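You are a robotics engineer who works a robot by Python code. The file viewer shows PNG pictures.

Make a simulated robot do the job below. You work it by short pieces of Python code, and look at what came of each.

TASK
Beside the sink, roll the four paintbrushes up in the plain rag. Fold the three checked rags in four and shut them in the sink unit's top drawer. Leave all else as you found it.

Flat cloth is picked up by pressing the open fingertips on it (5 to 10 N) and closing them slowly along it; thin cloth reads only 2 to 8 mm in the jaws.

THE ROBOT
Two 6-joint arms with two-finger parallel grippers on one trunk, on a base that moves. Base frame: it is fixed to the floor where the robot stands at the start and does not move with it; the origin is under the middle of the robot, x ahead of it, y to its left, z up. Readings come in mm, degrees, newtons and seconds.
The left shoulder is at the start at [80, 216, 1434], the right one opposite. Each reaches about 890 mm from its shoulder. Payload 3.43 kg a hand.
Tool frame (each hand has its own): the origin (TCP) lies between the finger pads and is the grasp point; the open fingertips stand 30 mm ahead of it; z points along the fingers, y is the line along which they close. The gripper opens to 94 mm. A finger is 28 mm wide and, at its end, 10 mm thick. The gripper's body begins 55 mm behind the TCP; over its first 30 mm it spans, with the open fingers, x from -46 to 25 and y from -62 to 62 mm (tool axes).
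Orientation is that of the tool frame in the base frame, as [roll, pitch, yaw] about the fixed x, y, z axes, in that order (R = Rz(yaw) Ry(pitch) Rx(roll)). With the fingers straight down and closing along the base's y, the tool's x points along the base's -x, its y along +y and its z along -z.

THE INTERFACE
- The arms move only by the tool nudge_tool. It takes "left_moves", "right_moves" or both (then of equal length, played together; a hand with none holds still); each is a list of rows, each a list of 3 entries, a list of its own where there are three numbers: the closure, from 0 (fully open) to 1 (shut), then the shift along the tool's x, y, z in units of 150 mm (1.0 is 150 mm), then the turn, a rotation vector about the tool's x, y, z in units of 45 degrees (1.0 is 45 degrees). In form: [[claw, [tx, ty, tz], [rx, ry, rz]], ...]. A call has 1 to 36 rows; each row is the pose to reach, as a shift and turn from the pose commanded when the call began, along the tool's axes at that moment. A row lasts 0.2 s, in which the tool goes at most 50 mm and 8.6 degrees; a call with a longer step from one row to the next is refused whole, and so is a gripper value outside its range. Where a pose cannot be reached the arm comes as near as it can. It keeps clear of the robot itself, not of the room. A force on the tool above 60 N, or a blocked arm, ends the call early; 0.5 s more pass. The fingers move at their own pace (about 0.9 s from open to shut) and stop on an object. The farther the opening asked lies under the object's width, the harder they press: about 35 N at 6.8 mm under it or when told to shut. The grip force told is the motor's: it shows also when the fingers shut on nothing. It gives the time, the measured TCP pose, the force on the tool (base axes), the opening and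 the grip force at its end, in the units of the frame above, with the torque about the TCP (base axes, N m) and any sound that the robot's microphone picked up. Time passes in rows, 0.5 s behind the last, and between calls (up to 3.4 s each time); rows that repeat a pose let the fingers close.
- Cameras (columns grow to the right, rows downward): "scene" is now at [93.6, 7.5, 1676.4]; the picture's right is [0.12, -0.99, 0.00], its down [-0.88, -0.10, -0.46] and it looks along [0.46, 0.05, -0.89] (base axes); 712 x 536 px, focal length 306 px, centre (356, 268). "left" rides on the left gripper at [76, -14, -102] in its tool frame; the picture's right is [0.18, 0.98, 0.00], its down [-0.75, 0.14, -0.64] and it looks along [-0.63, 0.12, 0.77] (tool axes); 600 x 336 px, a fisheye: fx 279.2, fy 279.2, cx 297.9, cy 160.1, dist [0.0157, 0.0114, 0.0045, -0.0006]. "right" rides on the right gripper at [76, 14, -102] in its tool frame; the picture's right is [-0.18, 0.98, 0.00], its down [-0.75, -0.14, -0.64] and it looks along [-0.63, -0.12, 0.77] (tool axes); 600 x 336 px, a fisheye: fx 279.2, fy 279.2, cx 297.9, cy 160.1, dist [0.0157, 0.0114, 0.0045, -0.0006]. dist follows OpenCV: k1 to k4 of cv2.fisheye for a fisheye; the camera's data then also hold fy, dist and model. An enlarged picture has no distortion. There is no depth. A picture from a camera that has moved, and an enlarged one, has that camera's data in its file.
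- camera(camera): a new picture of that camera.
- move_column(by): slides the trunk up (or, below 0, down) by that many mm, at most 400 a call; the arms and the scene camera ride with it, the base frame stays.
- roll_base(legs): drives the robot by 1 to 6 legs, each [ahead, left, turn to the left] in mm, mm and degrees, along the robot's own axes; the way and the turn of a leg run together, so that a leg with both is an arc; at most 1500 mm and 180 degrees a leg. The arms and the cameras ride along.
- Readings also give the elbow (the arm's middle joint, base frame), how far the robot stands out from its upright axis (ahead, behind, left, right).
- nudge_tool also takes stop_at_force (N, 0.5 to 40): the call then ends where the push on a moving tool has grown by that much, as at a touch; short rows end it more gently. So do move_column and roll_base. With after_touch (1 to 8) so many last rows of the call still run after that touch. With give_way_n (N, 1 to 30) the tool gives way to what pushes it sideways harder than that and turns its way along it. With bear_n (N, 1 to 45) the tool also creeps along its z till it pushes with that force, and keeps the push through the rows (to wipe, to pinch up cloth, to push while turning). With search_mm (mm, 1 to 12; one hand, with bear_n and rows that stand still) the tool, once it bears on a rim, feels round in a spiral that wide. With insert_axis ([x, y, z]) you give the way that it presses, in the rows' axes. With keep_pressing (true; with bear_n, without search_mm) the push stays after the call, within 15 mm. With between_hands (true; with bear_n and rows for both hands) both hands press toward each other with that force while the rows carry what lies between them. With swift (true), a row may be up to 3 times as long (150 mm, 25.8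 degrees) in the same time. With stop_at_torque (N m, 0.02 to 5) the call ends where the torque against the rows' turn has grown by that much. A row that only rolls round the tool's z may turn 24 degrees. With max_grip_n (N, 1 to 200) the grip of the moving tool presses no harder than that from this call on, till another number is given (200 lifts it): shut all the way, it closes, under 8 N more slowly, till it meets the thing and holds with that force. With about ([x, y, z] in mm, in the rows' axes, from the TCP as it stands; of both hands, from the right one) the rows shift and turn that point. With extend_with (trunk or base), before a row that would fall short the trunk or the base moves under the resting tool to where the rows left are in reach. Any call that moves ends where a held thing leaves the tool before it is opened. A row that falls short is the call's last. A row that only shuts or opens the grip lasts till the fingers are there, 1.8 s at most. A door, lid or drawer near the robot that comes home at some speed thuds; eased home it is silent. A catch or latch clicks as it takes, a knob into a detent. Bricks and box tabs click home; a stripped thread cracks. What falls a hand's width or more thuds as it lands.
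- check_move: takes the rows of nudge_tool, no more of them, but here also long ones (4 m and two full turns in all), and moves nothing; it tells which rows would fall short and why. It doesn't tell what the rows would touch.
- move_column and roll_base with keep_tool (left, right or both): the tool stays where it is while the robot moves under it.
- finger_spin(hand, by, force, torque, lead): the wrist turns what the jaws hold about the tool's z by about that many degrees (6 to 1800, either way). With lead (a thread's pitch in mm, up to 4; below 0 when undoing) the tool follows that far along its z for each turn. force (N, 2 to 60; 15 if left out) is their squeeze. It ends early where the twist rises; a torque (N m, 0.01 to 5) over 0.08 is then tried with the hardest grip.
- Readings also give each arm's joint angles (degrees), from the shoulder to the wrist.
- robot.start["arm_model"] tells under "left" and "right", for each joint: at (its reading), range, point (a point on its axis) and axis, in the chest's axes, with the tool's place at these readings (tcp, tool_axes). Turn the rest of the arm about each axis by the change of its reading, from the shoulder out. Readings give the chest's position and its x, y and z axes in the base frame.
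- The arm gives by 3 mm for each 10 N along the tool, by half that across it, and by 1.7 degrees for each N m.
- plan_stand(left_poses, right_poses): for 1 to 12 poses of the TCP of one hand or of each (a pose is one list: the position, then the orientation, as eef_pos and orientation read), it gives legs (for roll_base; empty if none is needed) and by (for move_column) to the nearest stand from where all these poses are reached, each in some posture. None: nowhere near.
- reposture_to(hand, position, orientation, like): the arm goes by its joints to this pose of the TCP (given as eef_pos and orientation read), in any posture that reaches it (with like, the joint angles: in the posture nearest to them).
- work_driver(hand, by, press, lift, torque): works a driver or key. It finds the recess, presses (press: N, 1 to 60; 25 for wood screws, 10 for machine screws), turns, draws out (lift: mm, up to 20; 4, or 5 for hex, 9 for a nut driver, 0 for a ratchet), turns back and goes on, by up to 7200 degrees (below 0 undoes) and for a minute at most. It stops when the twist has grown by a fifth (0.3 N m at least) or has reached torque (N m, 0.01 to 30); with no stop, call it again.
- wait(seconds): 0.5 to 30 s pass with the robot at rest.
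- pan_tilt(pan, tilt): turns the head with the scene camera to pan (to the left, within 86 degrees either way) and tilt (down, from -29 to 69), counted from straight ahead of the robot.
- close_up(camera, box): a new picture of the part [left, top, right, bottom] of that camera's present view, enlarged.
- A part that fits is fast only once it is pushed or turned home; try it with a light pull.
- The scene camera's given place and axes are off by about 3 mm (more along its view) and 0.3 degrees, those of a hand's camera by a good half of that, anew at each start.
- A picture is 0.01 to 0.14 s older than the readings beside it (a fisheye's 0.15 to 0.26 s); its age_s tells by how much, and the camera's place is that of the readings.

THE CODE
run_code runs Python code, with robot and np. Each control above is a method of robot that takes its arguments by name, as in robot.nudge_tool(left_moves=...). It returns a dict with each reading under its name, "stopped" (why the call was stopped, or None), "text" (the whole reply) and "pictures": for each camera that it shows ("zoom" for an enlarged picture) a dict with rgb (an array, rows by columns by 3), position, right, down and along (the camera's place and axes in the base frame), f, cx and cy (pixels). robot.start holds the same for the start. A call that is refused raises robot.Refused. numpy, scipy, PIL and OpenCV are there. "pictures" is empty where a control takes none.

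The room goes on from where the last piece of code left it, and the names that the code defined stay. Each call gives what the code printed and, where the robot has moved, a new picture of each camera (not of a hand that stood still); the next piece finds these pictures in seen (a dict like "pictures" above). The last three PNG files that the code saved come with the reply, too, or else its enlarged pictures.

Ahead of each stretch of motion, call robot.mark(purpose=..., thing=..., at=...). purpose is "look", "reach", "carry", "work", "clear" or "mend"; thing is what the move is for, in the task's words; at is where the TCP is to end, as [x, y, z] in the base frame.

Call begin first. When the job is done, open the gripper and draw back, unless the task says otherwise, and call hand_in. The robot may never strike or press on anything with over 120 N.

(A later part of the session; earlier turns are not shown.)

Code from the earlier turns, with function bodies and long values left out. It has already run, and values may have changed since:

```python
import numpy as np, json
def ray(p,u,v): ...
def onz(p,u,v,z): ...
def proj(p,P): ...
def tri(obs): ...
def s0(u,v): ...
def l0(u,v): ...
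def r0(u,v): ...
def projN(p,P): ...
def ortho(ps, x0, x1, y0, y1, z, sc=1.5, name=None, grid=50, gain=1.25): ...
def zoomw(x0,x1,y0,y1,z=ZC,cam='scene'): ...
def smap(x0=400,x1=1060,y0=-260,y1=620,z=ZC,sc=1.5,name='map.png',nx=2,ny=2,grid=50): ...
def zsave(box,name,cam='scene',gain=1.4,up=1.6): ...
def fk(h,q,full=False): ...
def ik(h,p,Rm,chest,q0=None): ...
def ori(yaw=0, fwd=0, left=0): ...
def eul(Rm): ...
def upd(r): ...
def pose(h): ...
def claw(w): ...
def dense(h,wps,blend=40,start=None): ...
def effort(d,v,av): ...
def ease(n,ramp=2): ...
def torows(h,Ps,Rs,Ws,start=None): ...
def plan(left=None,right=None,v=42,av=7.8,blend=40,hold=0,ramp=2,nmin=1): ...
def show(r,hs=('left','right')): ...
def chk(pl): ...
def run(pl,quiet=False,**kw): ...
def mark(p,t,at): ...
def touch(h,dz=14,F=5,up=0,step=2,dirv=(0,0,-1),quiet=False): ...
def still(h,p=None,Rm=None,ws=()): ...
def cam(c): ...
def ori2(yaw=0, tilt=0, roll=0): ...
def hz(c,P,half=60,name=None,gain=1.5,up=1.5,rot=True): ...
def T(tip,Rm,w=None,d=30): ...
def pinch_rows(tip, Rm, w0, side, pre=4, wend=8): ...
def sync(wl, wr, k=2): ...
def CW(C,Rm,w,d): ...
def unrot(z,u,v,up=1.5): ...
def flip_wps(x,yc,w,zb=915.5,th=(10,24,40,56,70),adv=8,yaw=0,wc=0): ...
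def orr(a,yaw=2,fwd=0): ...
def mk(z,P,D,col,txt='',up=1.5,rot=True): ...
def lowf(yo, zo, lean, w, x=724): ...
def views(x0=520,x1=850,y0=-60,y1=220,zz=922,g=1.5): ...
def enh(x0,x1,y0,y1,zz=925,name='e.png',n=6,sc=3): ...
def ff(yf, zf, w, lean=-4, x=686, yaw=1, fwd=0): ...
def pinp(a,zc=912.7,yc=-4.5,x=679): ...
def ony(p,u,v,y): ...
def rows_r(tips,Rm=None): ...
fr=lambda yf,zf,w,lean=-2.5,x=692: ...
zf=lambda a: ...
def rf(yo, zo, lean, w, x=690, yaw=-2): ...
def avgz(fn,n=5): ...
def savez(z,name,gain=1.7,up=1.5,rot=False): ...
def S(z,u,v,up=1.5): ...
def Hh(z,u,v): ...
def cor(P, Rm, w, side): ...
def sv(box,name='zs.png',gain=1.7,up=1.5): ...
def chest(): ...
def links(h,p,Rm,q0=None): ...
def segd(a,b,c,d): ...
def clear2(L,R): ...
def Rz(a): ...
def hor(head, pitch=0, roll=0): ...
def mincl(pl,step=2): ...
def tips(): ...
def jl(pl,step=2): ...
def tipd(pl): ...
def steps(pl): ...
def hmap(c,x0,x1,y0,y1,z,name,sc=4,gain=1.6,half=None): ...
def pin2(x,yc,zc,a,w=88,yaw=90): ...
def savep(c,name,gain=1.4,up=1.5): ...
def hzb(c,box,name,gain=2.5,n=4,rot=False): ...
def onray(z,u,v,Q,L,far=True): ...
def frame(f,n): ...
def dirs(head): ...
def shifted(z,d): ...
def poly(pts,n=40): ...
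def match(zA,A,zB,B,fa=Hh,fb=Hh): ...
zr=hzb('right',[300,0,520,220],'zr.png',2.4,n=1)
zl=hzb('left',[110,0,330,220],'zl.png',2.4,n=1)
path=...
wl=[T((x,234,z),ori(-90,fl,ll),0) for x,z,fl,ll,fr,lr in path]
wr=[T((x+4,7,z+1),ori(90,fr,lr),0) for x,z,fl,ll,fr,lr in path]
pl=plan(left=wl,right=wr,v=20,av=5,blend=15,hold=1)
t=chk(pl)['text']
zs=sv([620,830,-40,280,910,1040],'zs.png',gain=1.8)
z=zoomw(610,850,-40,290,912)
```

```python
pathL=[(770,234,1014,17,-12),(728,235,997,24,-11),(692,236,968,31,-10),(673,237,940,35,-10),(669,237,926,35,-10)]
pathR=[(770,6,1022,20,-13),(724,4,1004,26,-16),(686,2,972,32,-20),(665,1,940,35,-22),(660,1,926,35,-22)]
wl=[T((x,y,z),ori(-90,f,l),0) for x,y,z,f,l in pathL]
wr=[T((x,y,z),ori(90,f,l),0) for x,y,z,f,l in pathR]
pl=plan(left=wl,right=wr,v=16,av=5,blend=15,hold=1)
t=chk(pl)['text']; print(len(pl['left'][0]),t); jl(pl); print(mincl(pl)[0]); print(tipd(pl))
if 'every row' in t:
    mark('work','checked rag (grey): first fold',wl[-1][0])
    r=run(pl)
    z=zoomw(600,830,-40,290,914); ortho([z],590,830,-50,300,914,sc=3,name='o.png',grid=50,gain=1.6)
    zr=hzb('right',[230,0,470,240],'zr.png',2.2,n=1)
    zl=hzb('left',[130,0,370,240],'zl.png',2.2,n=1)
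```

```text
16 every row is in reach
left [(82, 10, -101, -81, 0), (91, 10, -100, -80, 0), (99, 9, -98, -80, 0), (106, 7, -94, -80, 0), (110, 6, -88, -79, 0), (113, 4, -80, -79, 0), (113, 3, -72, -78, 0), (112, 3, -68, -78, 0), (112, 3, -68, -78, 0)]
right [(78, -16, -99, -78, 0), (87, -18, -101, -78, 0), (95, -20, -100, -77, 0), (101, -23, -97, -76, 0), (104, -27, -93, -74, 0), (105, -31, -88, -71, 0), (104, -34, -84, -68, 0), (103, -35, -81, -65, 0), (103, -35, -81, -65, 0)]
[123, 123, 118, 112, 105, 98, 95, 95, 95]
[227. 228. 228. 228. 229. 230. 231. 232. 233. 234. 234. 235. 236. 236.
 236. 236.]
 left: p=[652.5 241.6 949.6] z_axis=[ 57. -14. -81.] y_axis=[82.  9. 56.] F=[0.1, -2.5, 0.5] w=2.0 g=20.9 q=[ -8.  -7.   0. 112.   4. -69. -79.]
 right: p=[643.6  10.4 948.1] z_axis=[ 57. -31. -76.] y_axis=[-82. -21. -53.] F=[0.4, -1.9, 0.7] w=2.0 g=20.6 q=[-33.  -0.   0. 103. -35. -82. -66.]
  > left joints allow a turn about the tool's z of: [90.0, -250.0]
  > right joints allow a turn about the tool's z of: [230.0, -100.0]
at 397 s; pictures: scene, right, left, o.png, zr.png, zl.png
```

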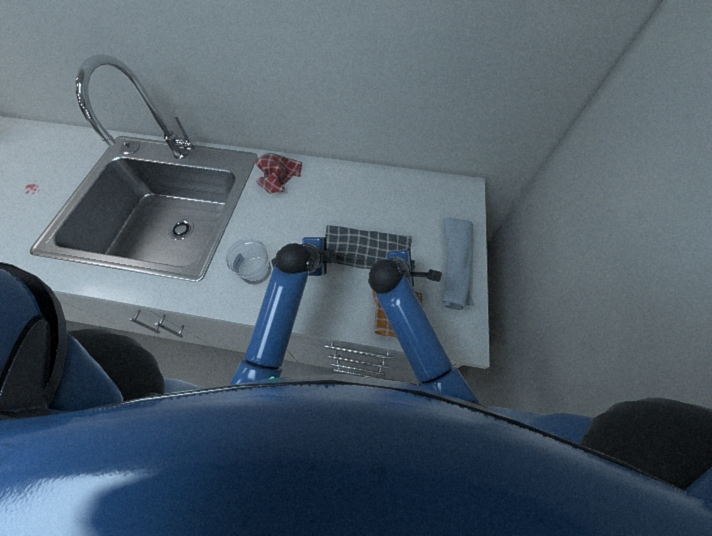

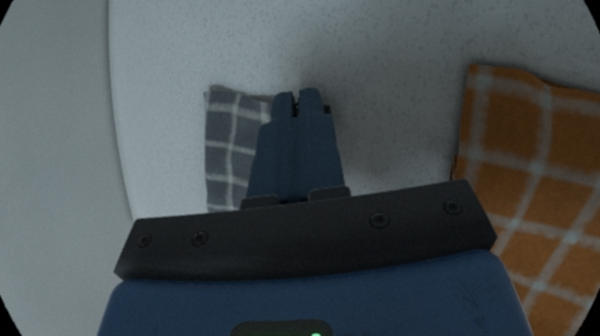

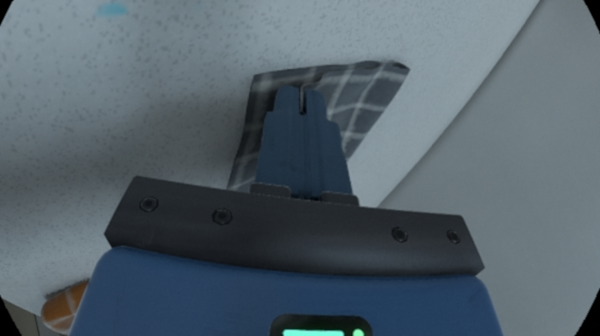

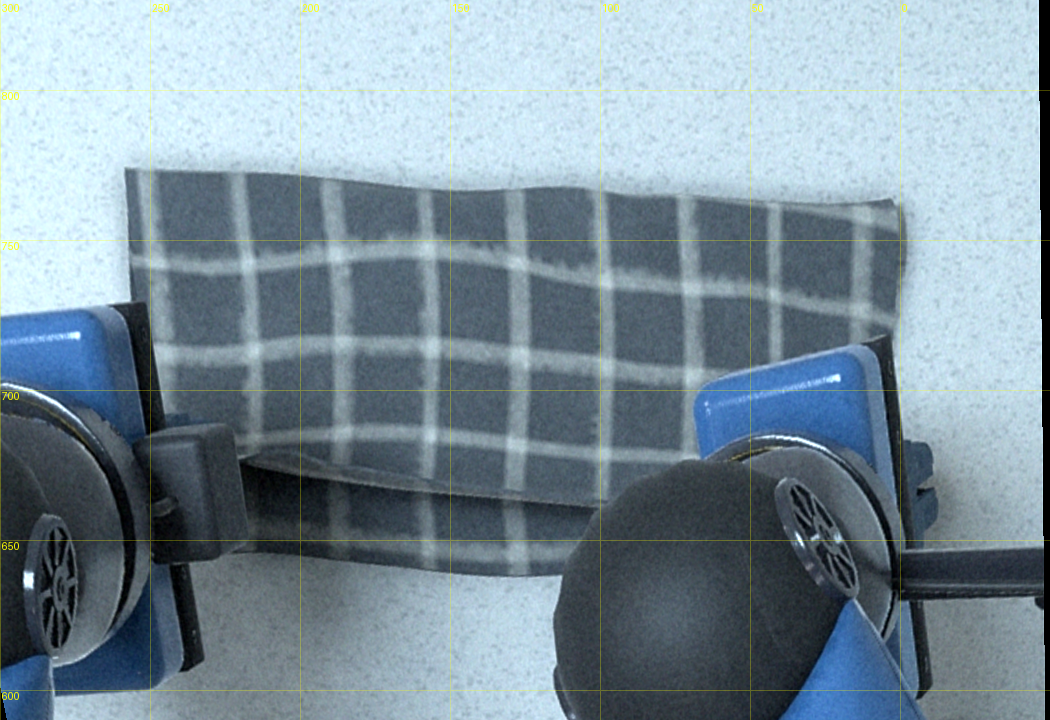

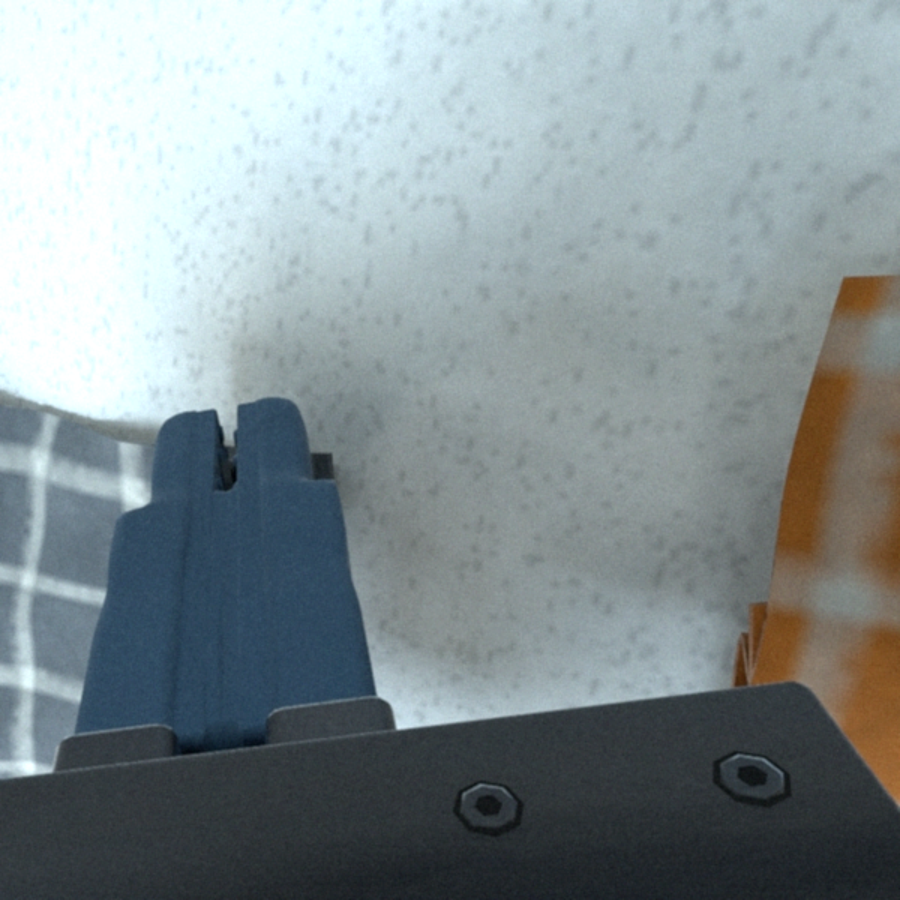

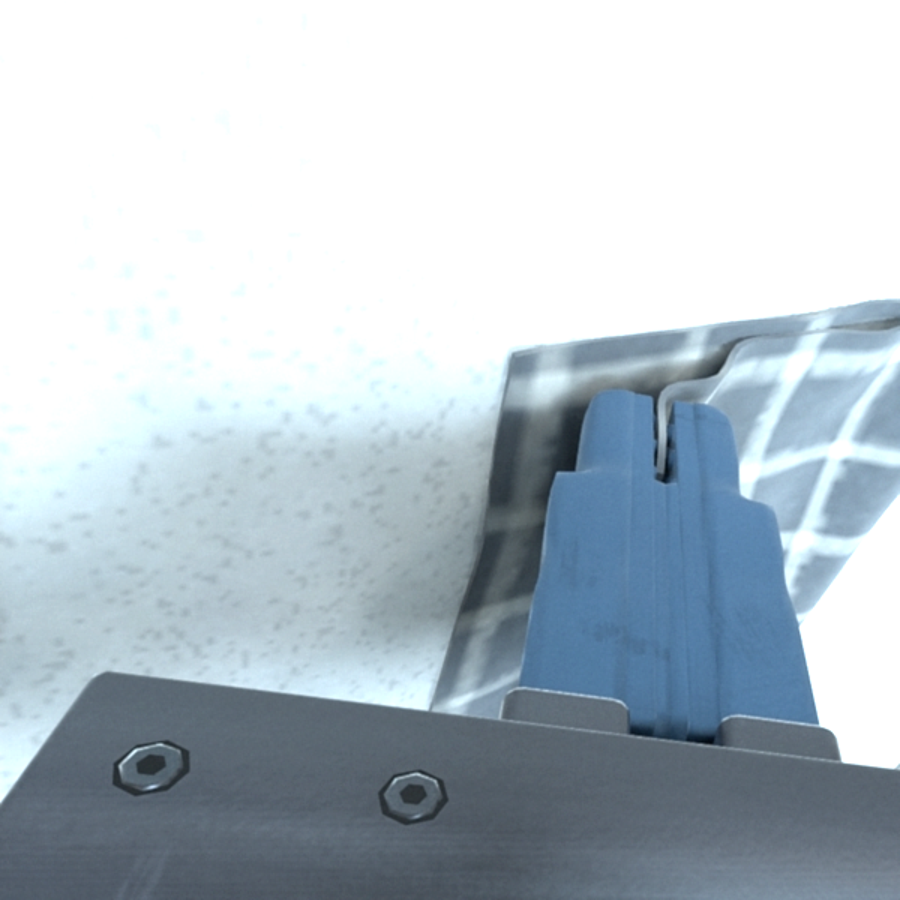

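```python
zr=hzb('right',[190,40,350,200],'zr.png',2.4,n=4)
ortho([zr],620,790,-40,110,914,sc=5,name='o.png',grid=10,gain=2.2)
zl=hzb('left',[230,0,430,200],'zl.png',2.2,n=4)
ortho([zl],620,790,150,290,914,sc=5,name='o2.png',grid=10,gain=2.0)
```

```text
at 397 s; pictures: o.png, zl.png, o2.png
```

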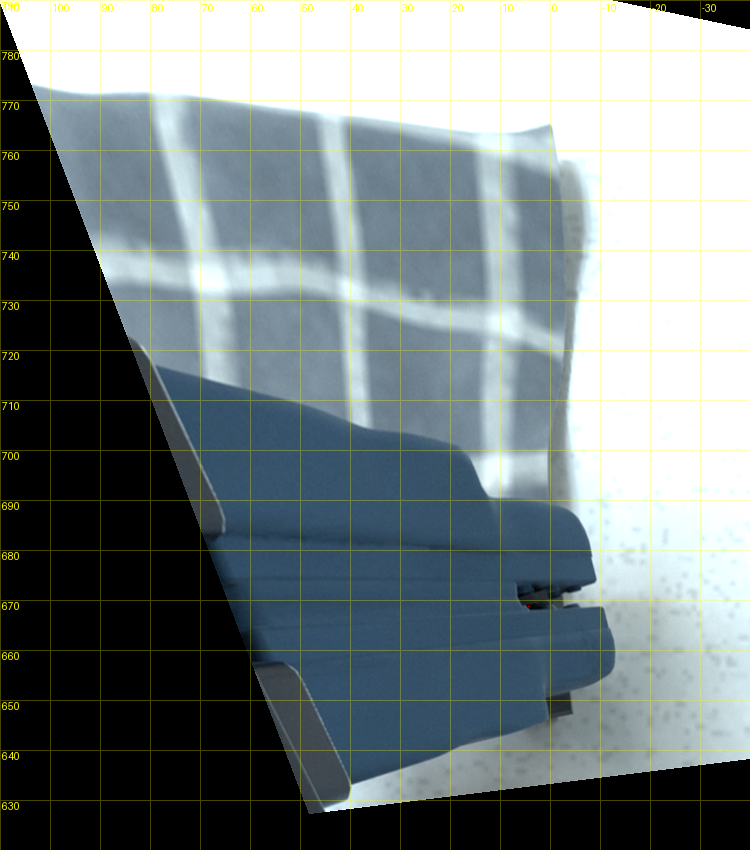

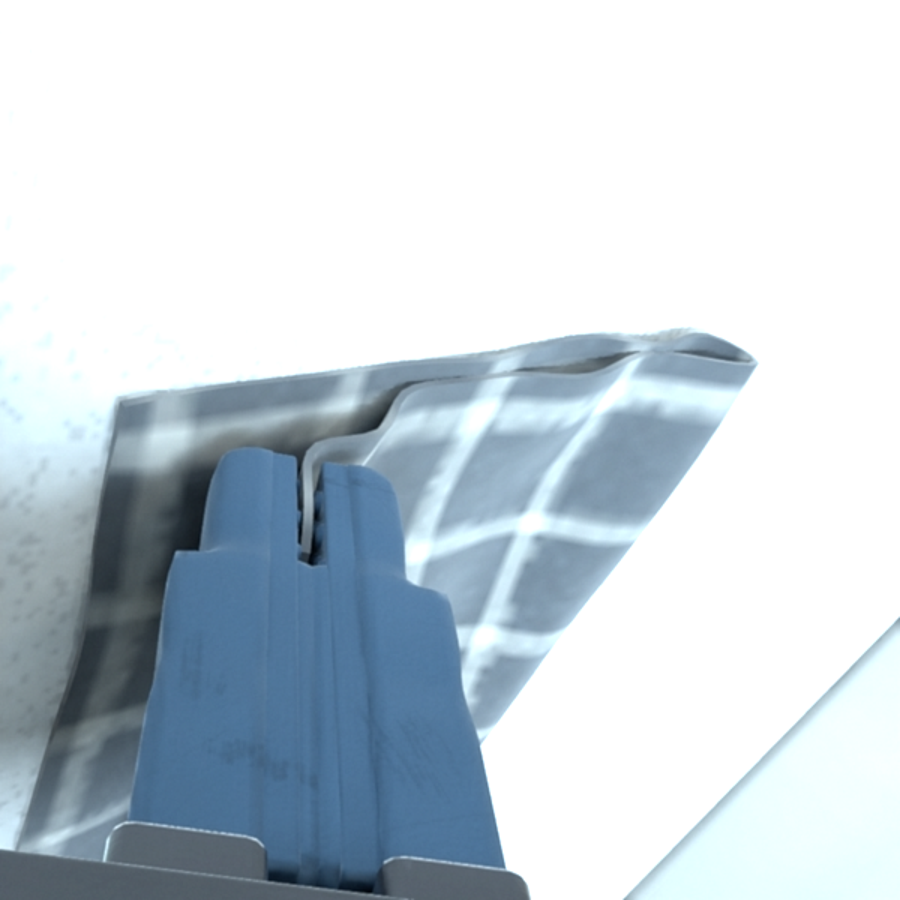

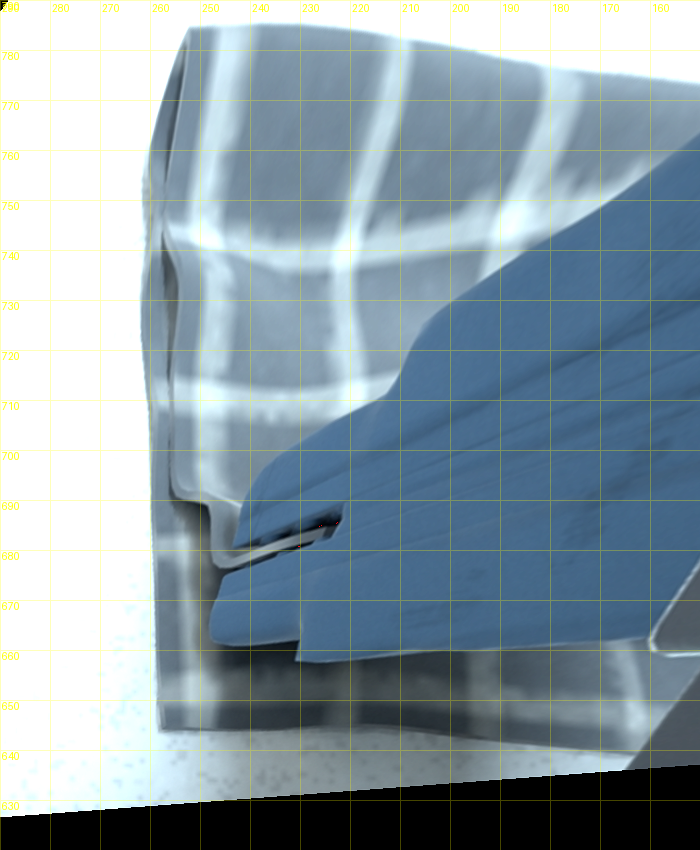

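```python
wr=[T((668,0,942),ori(90,35,-22),0),T((682,0,946),ori(90,35,-22),0),T((682,0,930),ori(90,35,-22),0)]
pl=plan(right=wr,v=11,av=5,blend=6)
t=chk(pl)['text']; print(len(pl['right'][0]),t)
if 'every row' in t:
    mark('work','checked rag (grey): even up the first fold',wr[-1][0])
    r=run(pl)
    z=zoomw(600,830,-40,290,914); ortho([z],590,830,-50,300,914,sc=3,name='o.png',grid=50,gain=1.6)
    zr=hzb('right',[190,40,370,220],'zr.png',2.4,n=2)
    ortho([zr],620,790,-40,110,914,sc=5,name='o2.png',grid=10,gain=2.2)
```

```text
6 every row is in reach
 right: p=[664.4   9.4 953.3] z_axis=[ 57. -31. -76.] y_axis=[-82. -21. -53.] F=[0.6, -2.3, -0.2] w=2.0 g=20.7 q=[-31.   2.   0. 101. -34. -81. -68.]
  > right joints allow a turn about the tool's z of: [240.0, -100.0]
at 398 s; pictures: scene, right, o.png, zr.png, o2.png
```

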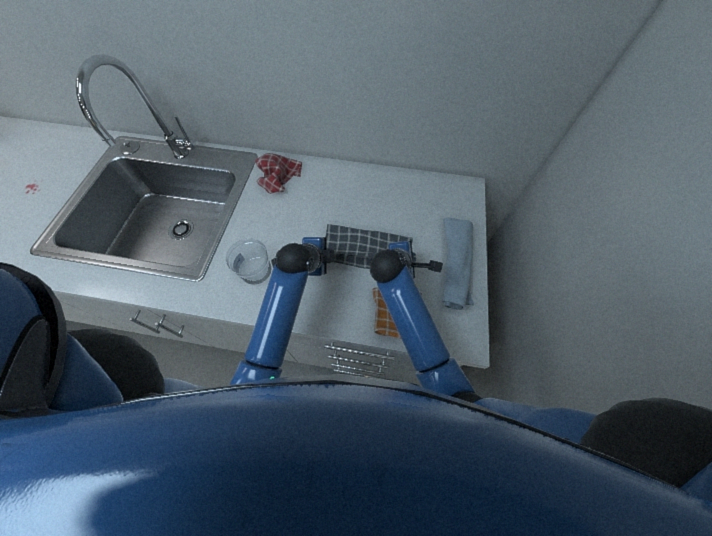

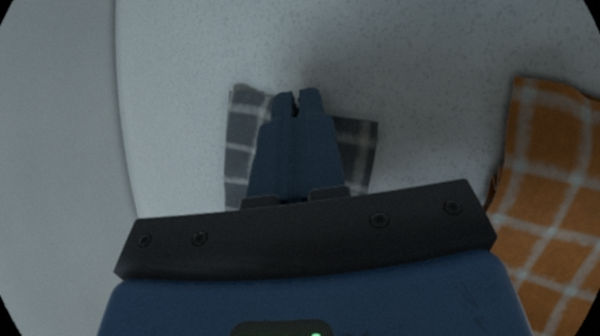

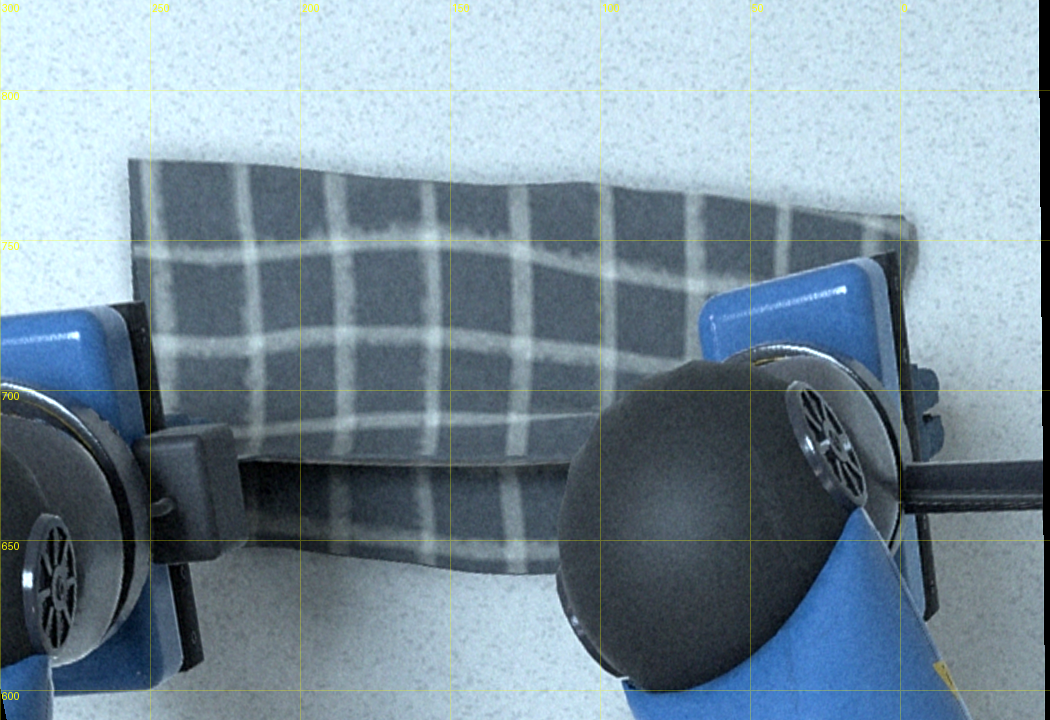

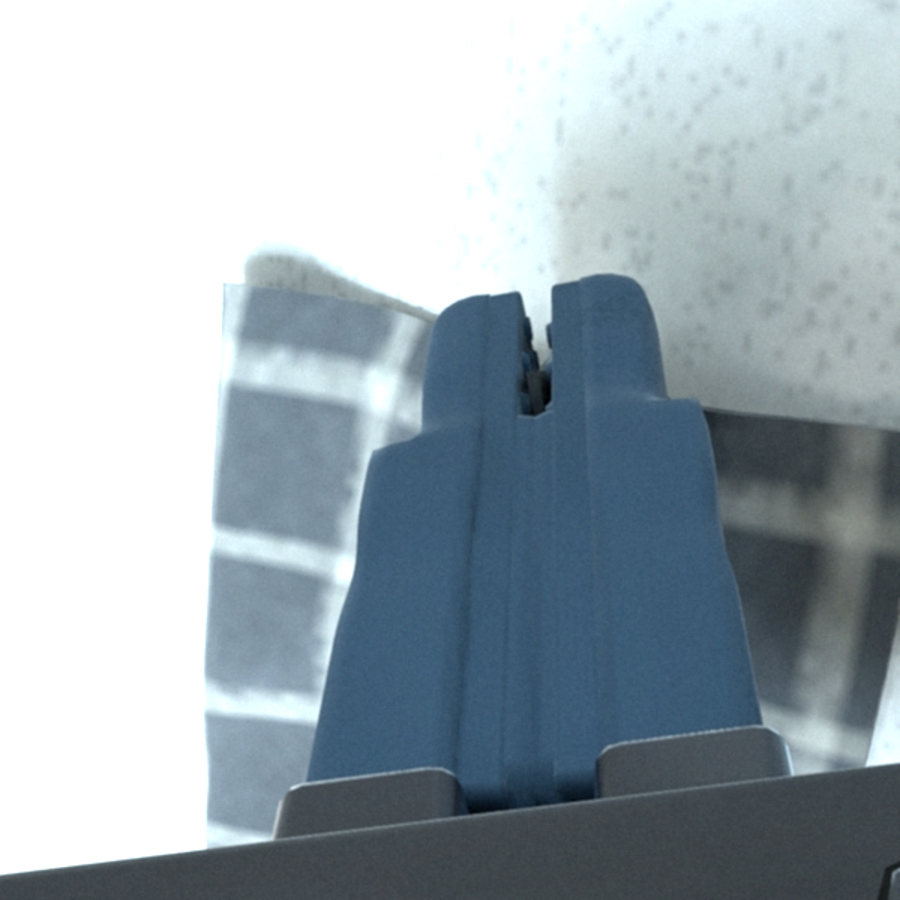

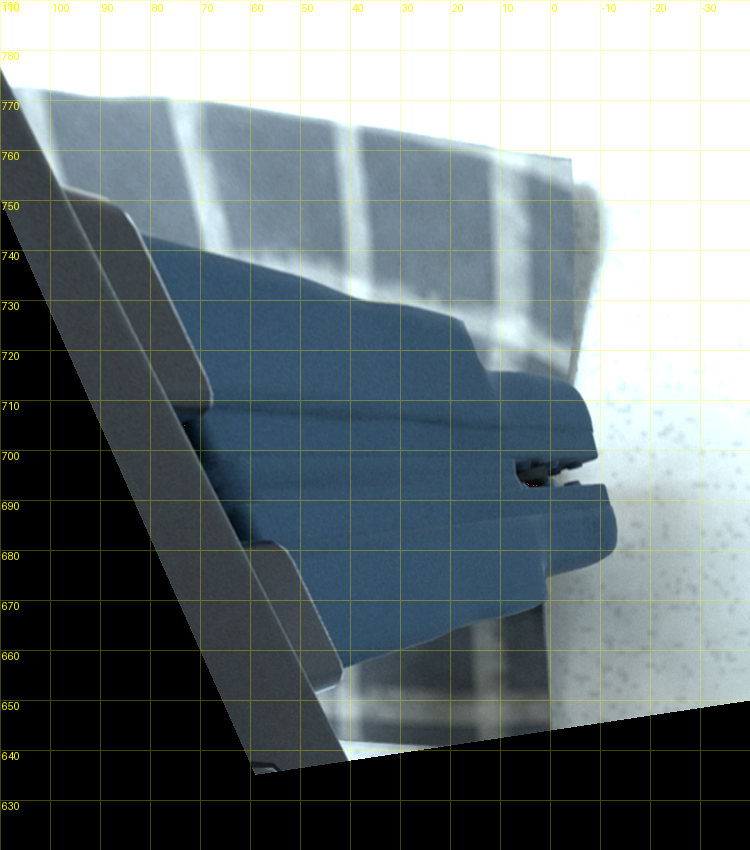

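```python
Rr=ori(90,35,-22); Rl=ori(-90,35,-10)
trs=[(672,0,931),(660,0,930),(651,0,929),(650,0,929),(649,0,931),(648,0,932),(648,0,932)]
tls=[(669,237,926),(668,237,926),(667,237,926),(667,237,926),(666,237,928),(665,237,929),(665,237,929)]
ws=[0,0,0,8,16,18,18]
pl={'left':([T(t,Rl)[0] for t in tls],[Rl]*7,[float(w) for w in ws]),'right':([T(t,Rr)[0] for t in trs],[Rr]*7,[float(w) for w in ws])}
mark('work','checked rag (grey): first fold',pl['right'][0][-1])
r=run(pl)
zr=hzb('right',[190,40,370,220],'zr.png',2.4,n=1)
zl=hzb('left',[230,0,430,200],'zl.png',2.2,n=1)
```

```text
left: p=[647.9 241.3 953.5] z_axis=[ 58. -15. -80.] y_axis=[82. 10. 57.] F=[0.1, -1.7, -1.4] w=17.9 g=0.2 q=[ -8.  -8.   0. 113.   4. -69. -79.]
 right: p=[631.2   8.7 953.4] z_axis=[ 58. -30. -76.] y_axis=[-81. -22. -54.] F=[1.2, -1.5, -1.2] w=18.1 g=0.1 q=[-34.  -2.   0. 106. -35. -82. -66.]
  > left joints allow a turn about the tool's z of: [90.0, -250.0]
  > right joints allow a turn about the tool's z of: [230.0, -100.0]
at 400 s; pictures: scene, right, left, zr.png, zl.png
```

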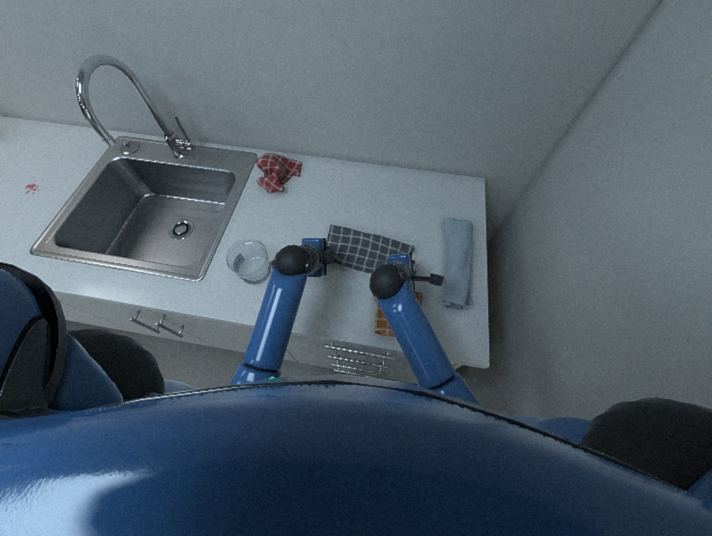

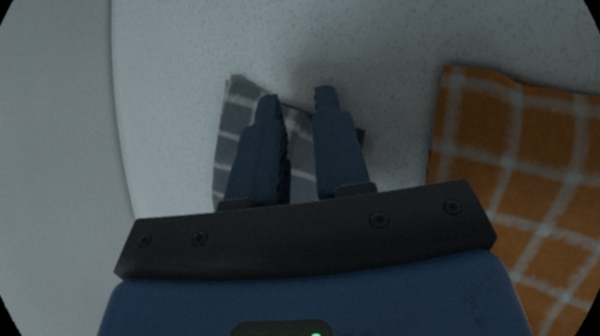

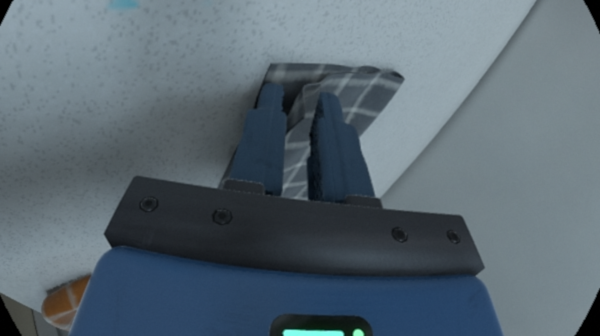

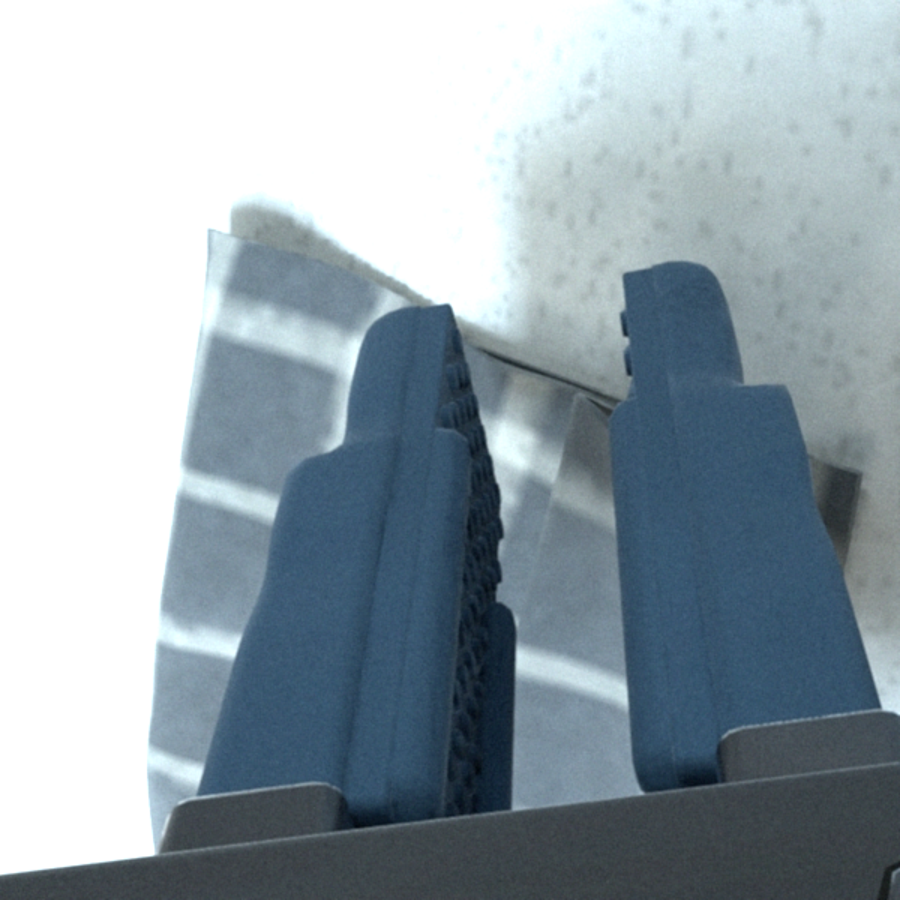

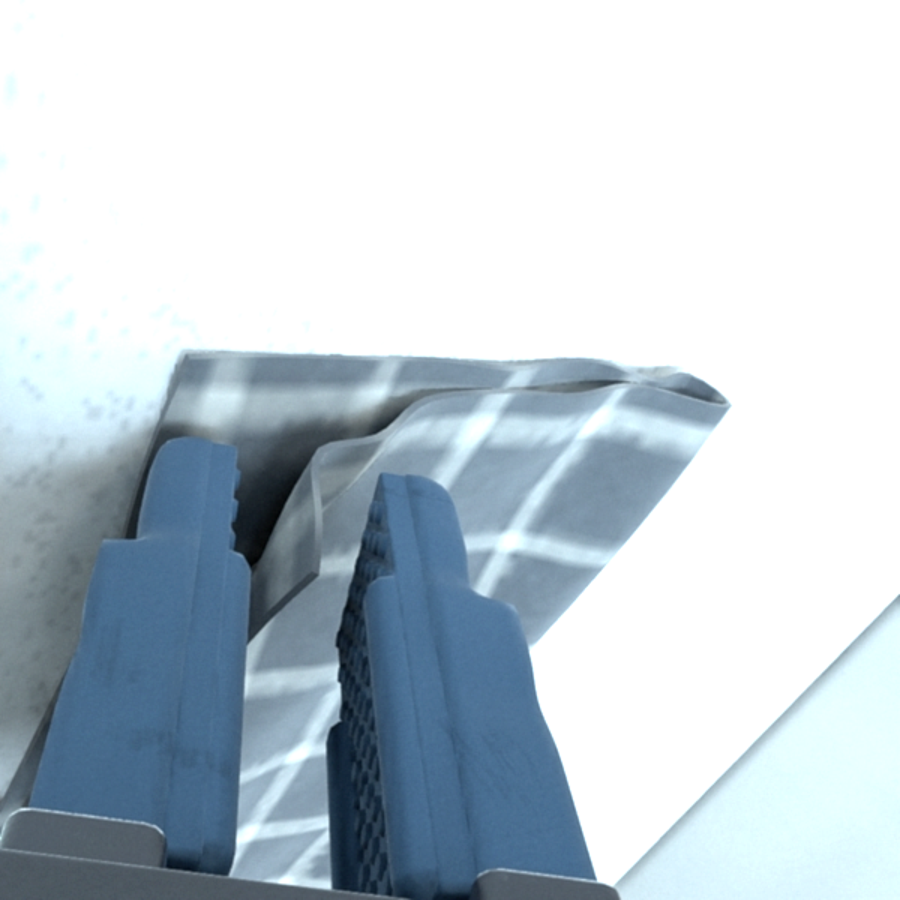

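```python
pL,RL=pose('left'); pR,RR_=pose('right')
tl,tr=tips()
wl=[T(tl-28*RL[:,2],RL,18),T((648,240,985),ori(-90,22,-10),14)]
wr=[T(tr-28*RR_[:,2],RR_,18),T((630,-5,990),ori(90,22,10),14)]
pl=plan(left=wl,right=wr,v=18,av=7,blend=10)
t=chk(pl)['text']; print(len(pl['left'][0]),t)
if 'every row' in t:
    mark('clear','checked rag (grey)',wl[-1][0])
    r=run(pl)
    z=zoomw(590,800,-40,290,914); ortho([z],580,810,-50,300,914,sc=3,name='o.png',grid=50,gain=1.6)
    zr=hz('right',[665,20,914],100,'zr.png',gain=2.0)
    zl=hz('left',[680,235,914],100,'zl.png',gain=2.0)
```

```text
9 every row is in reach
 left: p=[ 636.8  244.8 1012.1] z_axis=[ 37. -16. -91.] y_axis=[93.  7. 37.] F=[0.7, -1.9, 0.0] w=14.8 g=0.0 q=[ -6.   0.   0. 120.   7. -97. -80.]
 right: p=[ 618.9   -9.7 1018.1] z_axis=[ 37.  16. -91.] y_axis=[-93.   7. -37.] F=[-0.7, -1.6, -1.2] w=15.0 g=0.1 q=[-13.  -1.   0. 122.   4. -98. -73.]
  > left joints allow a turn about the tool's z of: [90.0, -250.0]
  > right joints allow a turn about the tool's z of: [240.0, -100.0]
at 402 s; pictures: scene, right, left, o.png, zr.png, zl.png
```

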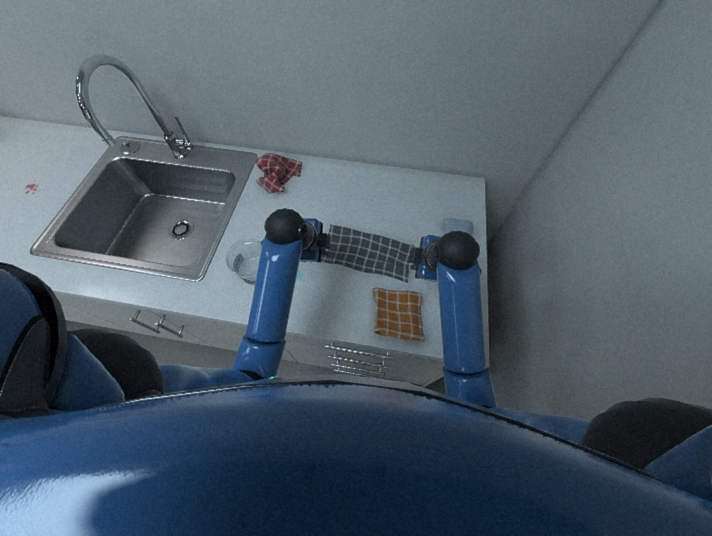

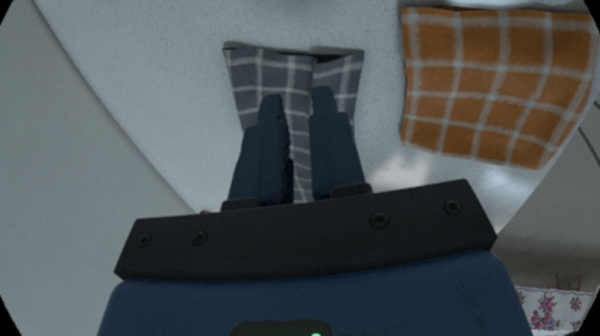

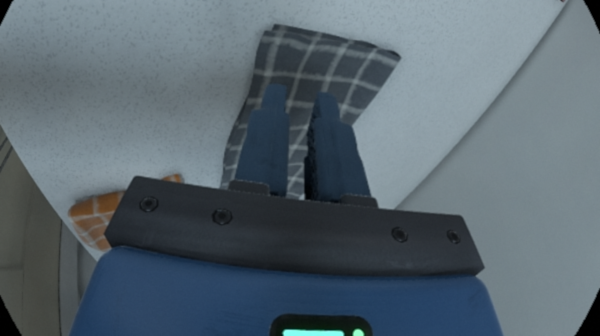

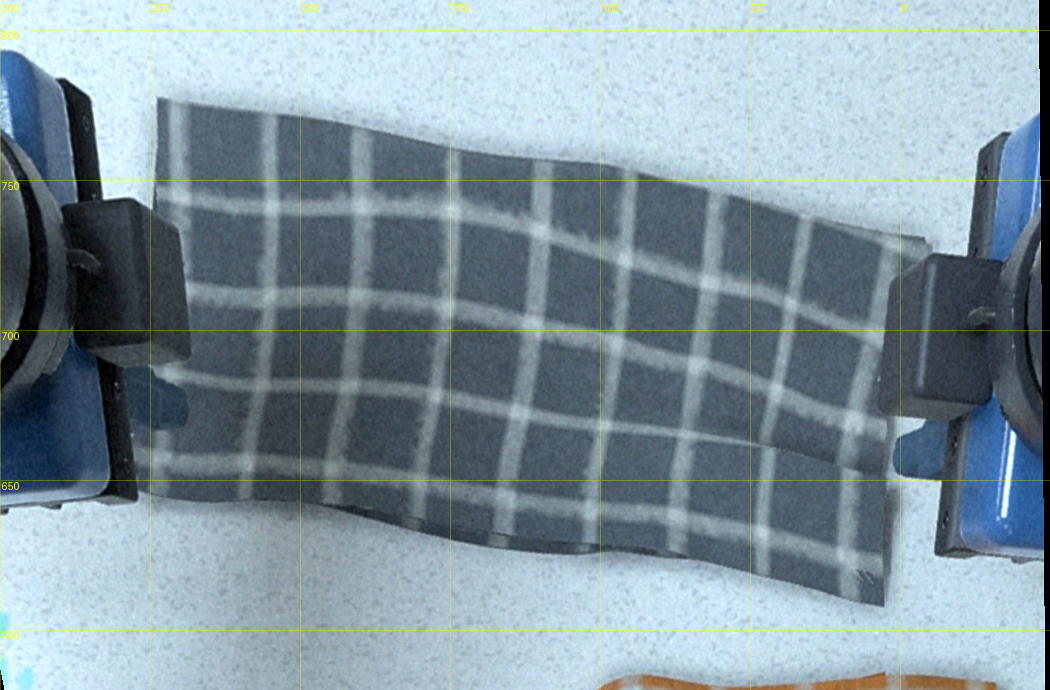

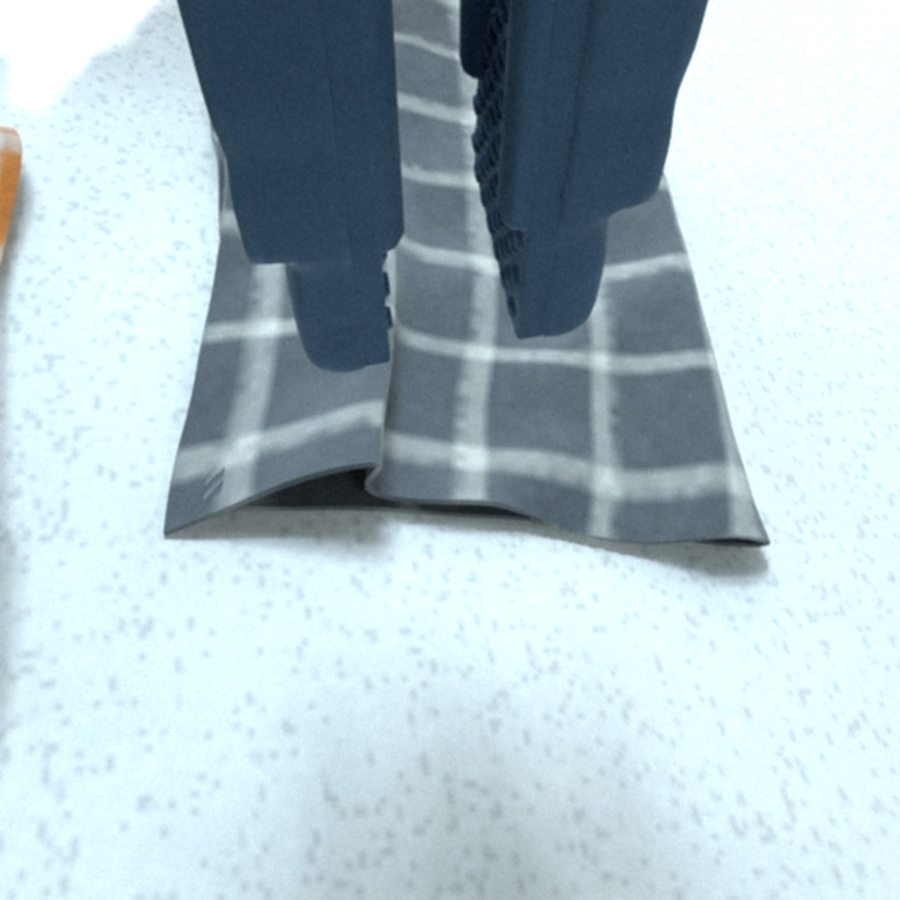

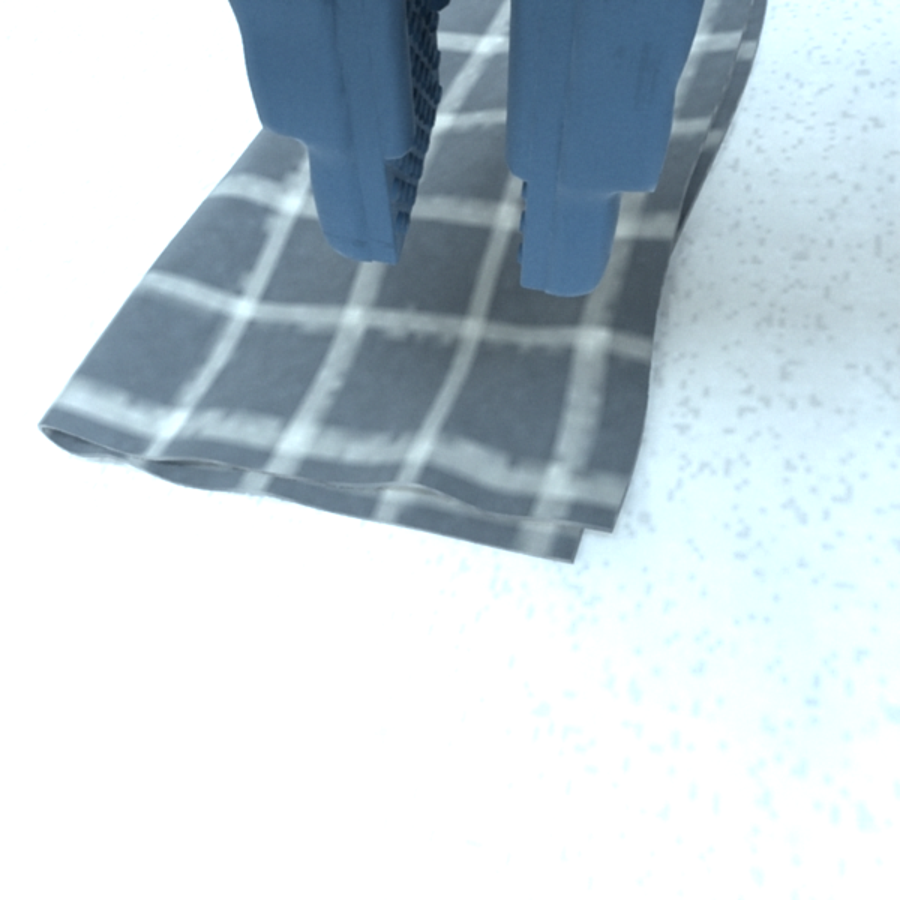

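```python
Rp=ori(-6.5,0,0); Gp=np.array([693,117.5,916.5])
wl=[T((668,185,985),ori(-48,13,-6),28),T(Gp+[0,3,38],ori(-10,3,0),36),T(Gp,Rp,36)]
wr=[T((660,-45,1005),ori(90,16,28),30),T((705,-75,1012),ori(90,10,42),40)]
pl=plan(left=wl,right=wr,v=26,av=7.8,blend=18,hold=0)
t=chk(pl)['text']; print(len(pl['left'][0]),t); jl(pl); print(mincl(pl)[0])
if 'every row' in t:
    mark('reach','checked rag (grey), midline',wl[-1][0])
    r=run(pl)
    mark('work','checked rag (grey): pinch the midline',wl[-1][0])
    r=run({'left':pinch_rows(Gp,Rp,36,0,pre=3,wend=8)},bear_n=8)
    zr=hz('right',Gp,70,'zr.png',gain=2.0)
    zl=hz('left',Gp,110,'zl.png',gain=2.0)
```

```text
14 every row is in reach
left [(119, 6, -97, -76, 0), (116, 3, -100, -60, 0), (112, 2, -103, -43, 0), (107, 1, -106, -26, 0), (99, 0, -106, -9, 0), (89, -1, -107, 6, 0), (79, 0, -103, 15, 0), (77, 0, -102, 16, 0)]
right [(122, 5, -98, -73, 0), (120, 13, -99, -76, 0), (118, 21, -101, -78, 0), (114, 28, -102, -80, 0), (109, 34, -104, -81, 0), (102, 39, -105, -83, 0), (96, 44, -105, -84, 0), (95, 45, -106, -85, 0)]
[177, 177, 178, 170, 149, 129, 120, 121]
 left: p=[693.3 117.2 946.1] z_axis=[   0.    1. -100.] y_axis=[11. 99.  1.] F=[-0.3, -0.7, 0.0] w=35.8 g=0.0 q=[ -23.   25.    0.   77.   -0. -102.   17.]
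 right: p=[ 699.5  -94.9 1033.6] z_axis=[ 18.  66. -73.] y_axis=[-98.  12. -13.] F=[-1.8, 0.9, -0.3] w=39.1 g=0.1 q=[  15.   17.    0.   96.   45. -106.  -85.]
  > left joints allow a turn about the tool's z of: [180.0, -150.0]
  > right joints allow a turn about the tool's z of: [250.0, -80.0]
 left: p=[693.2 118.1 941.9] z_axis=[  -0.   -1. -100.] y_axis=[11. 99. -1.] F=[-0.9, -0.6, 7.3] w=2.2 g=21.4 q=[ -23.   25.    0.   77.    0. -101.   16.]
  > left joints allow a turn about the tool's z of: [180.0, -150.0]
at 409 s; pictures: scene, right, left, zr.png, zl.png
```

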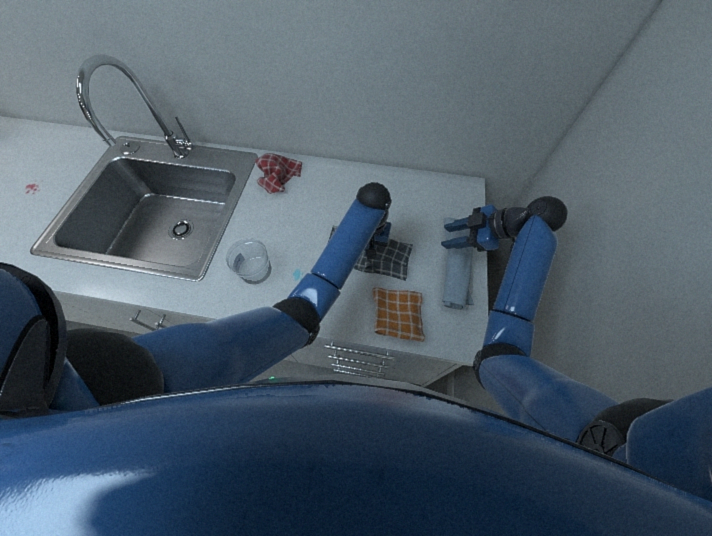

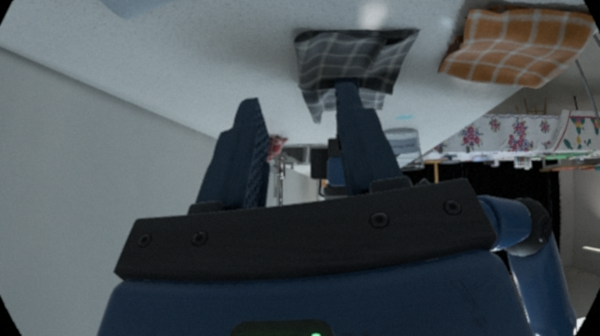

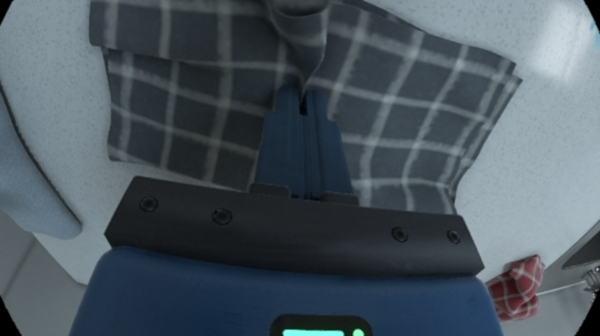

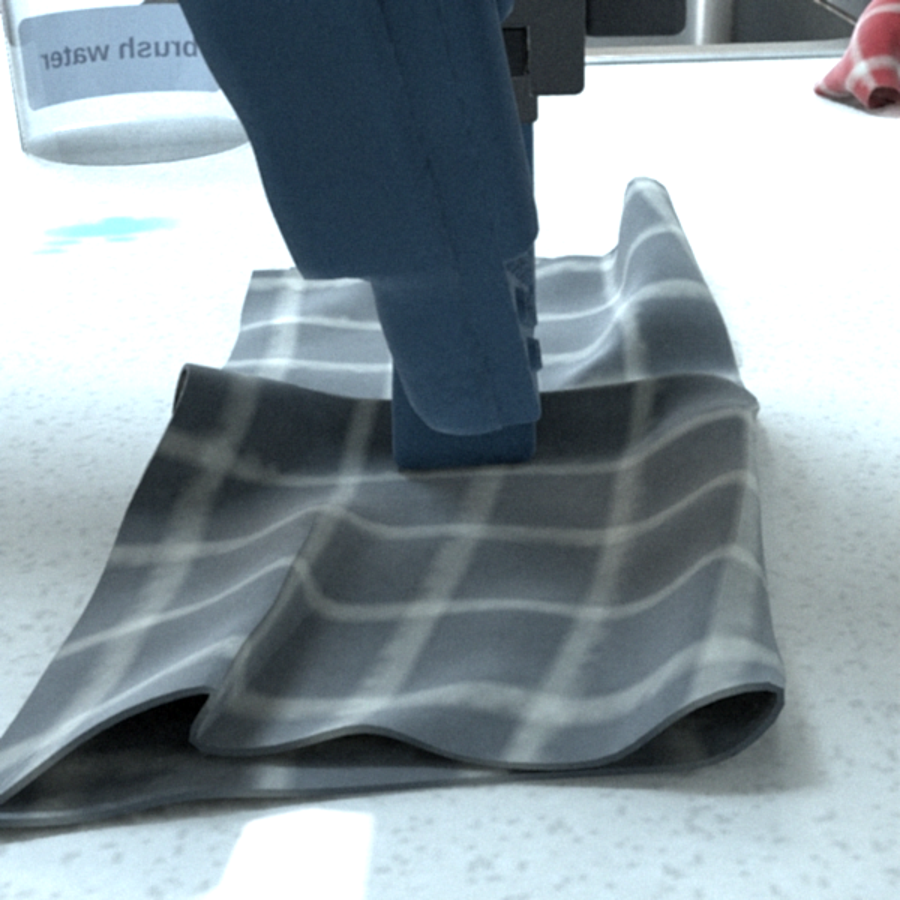

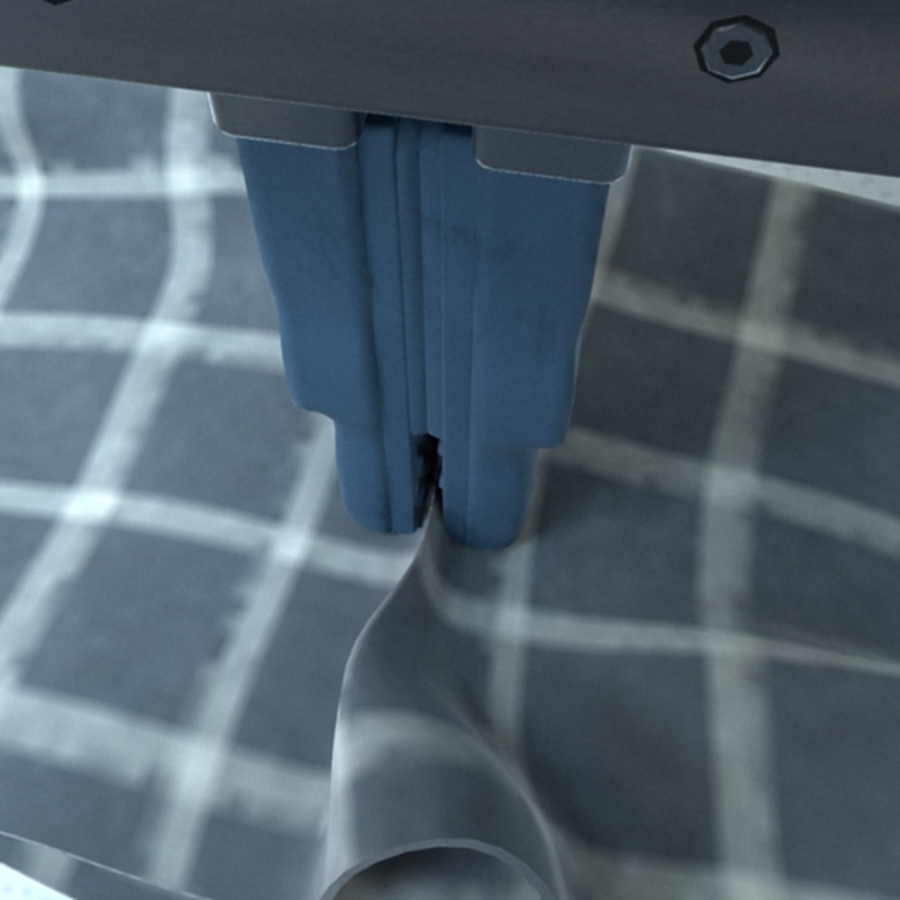

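```python
zl=hzb('left',[235,0,365,130],'zl.png',2.8,n=3,rot=True)
zl2=hzb('left',[400,0,560,160],'zl2.png',2.4,n=2,rot=True)
zs=sv([600,790,-20,260,910,940],'zs.png',gain=1.9)
```

```text
at 409 s; pictures: zl.png, zl2.png, zs.png
```

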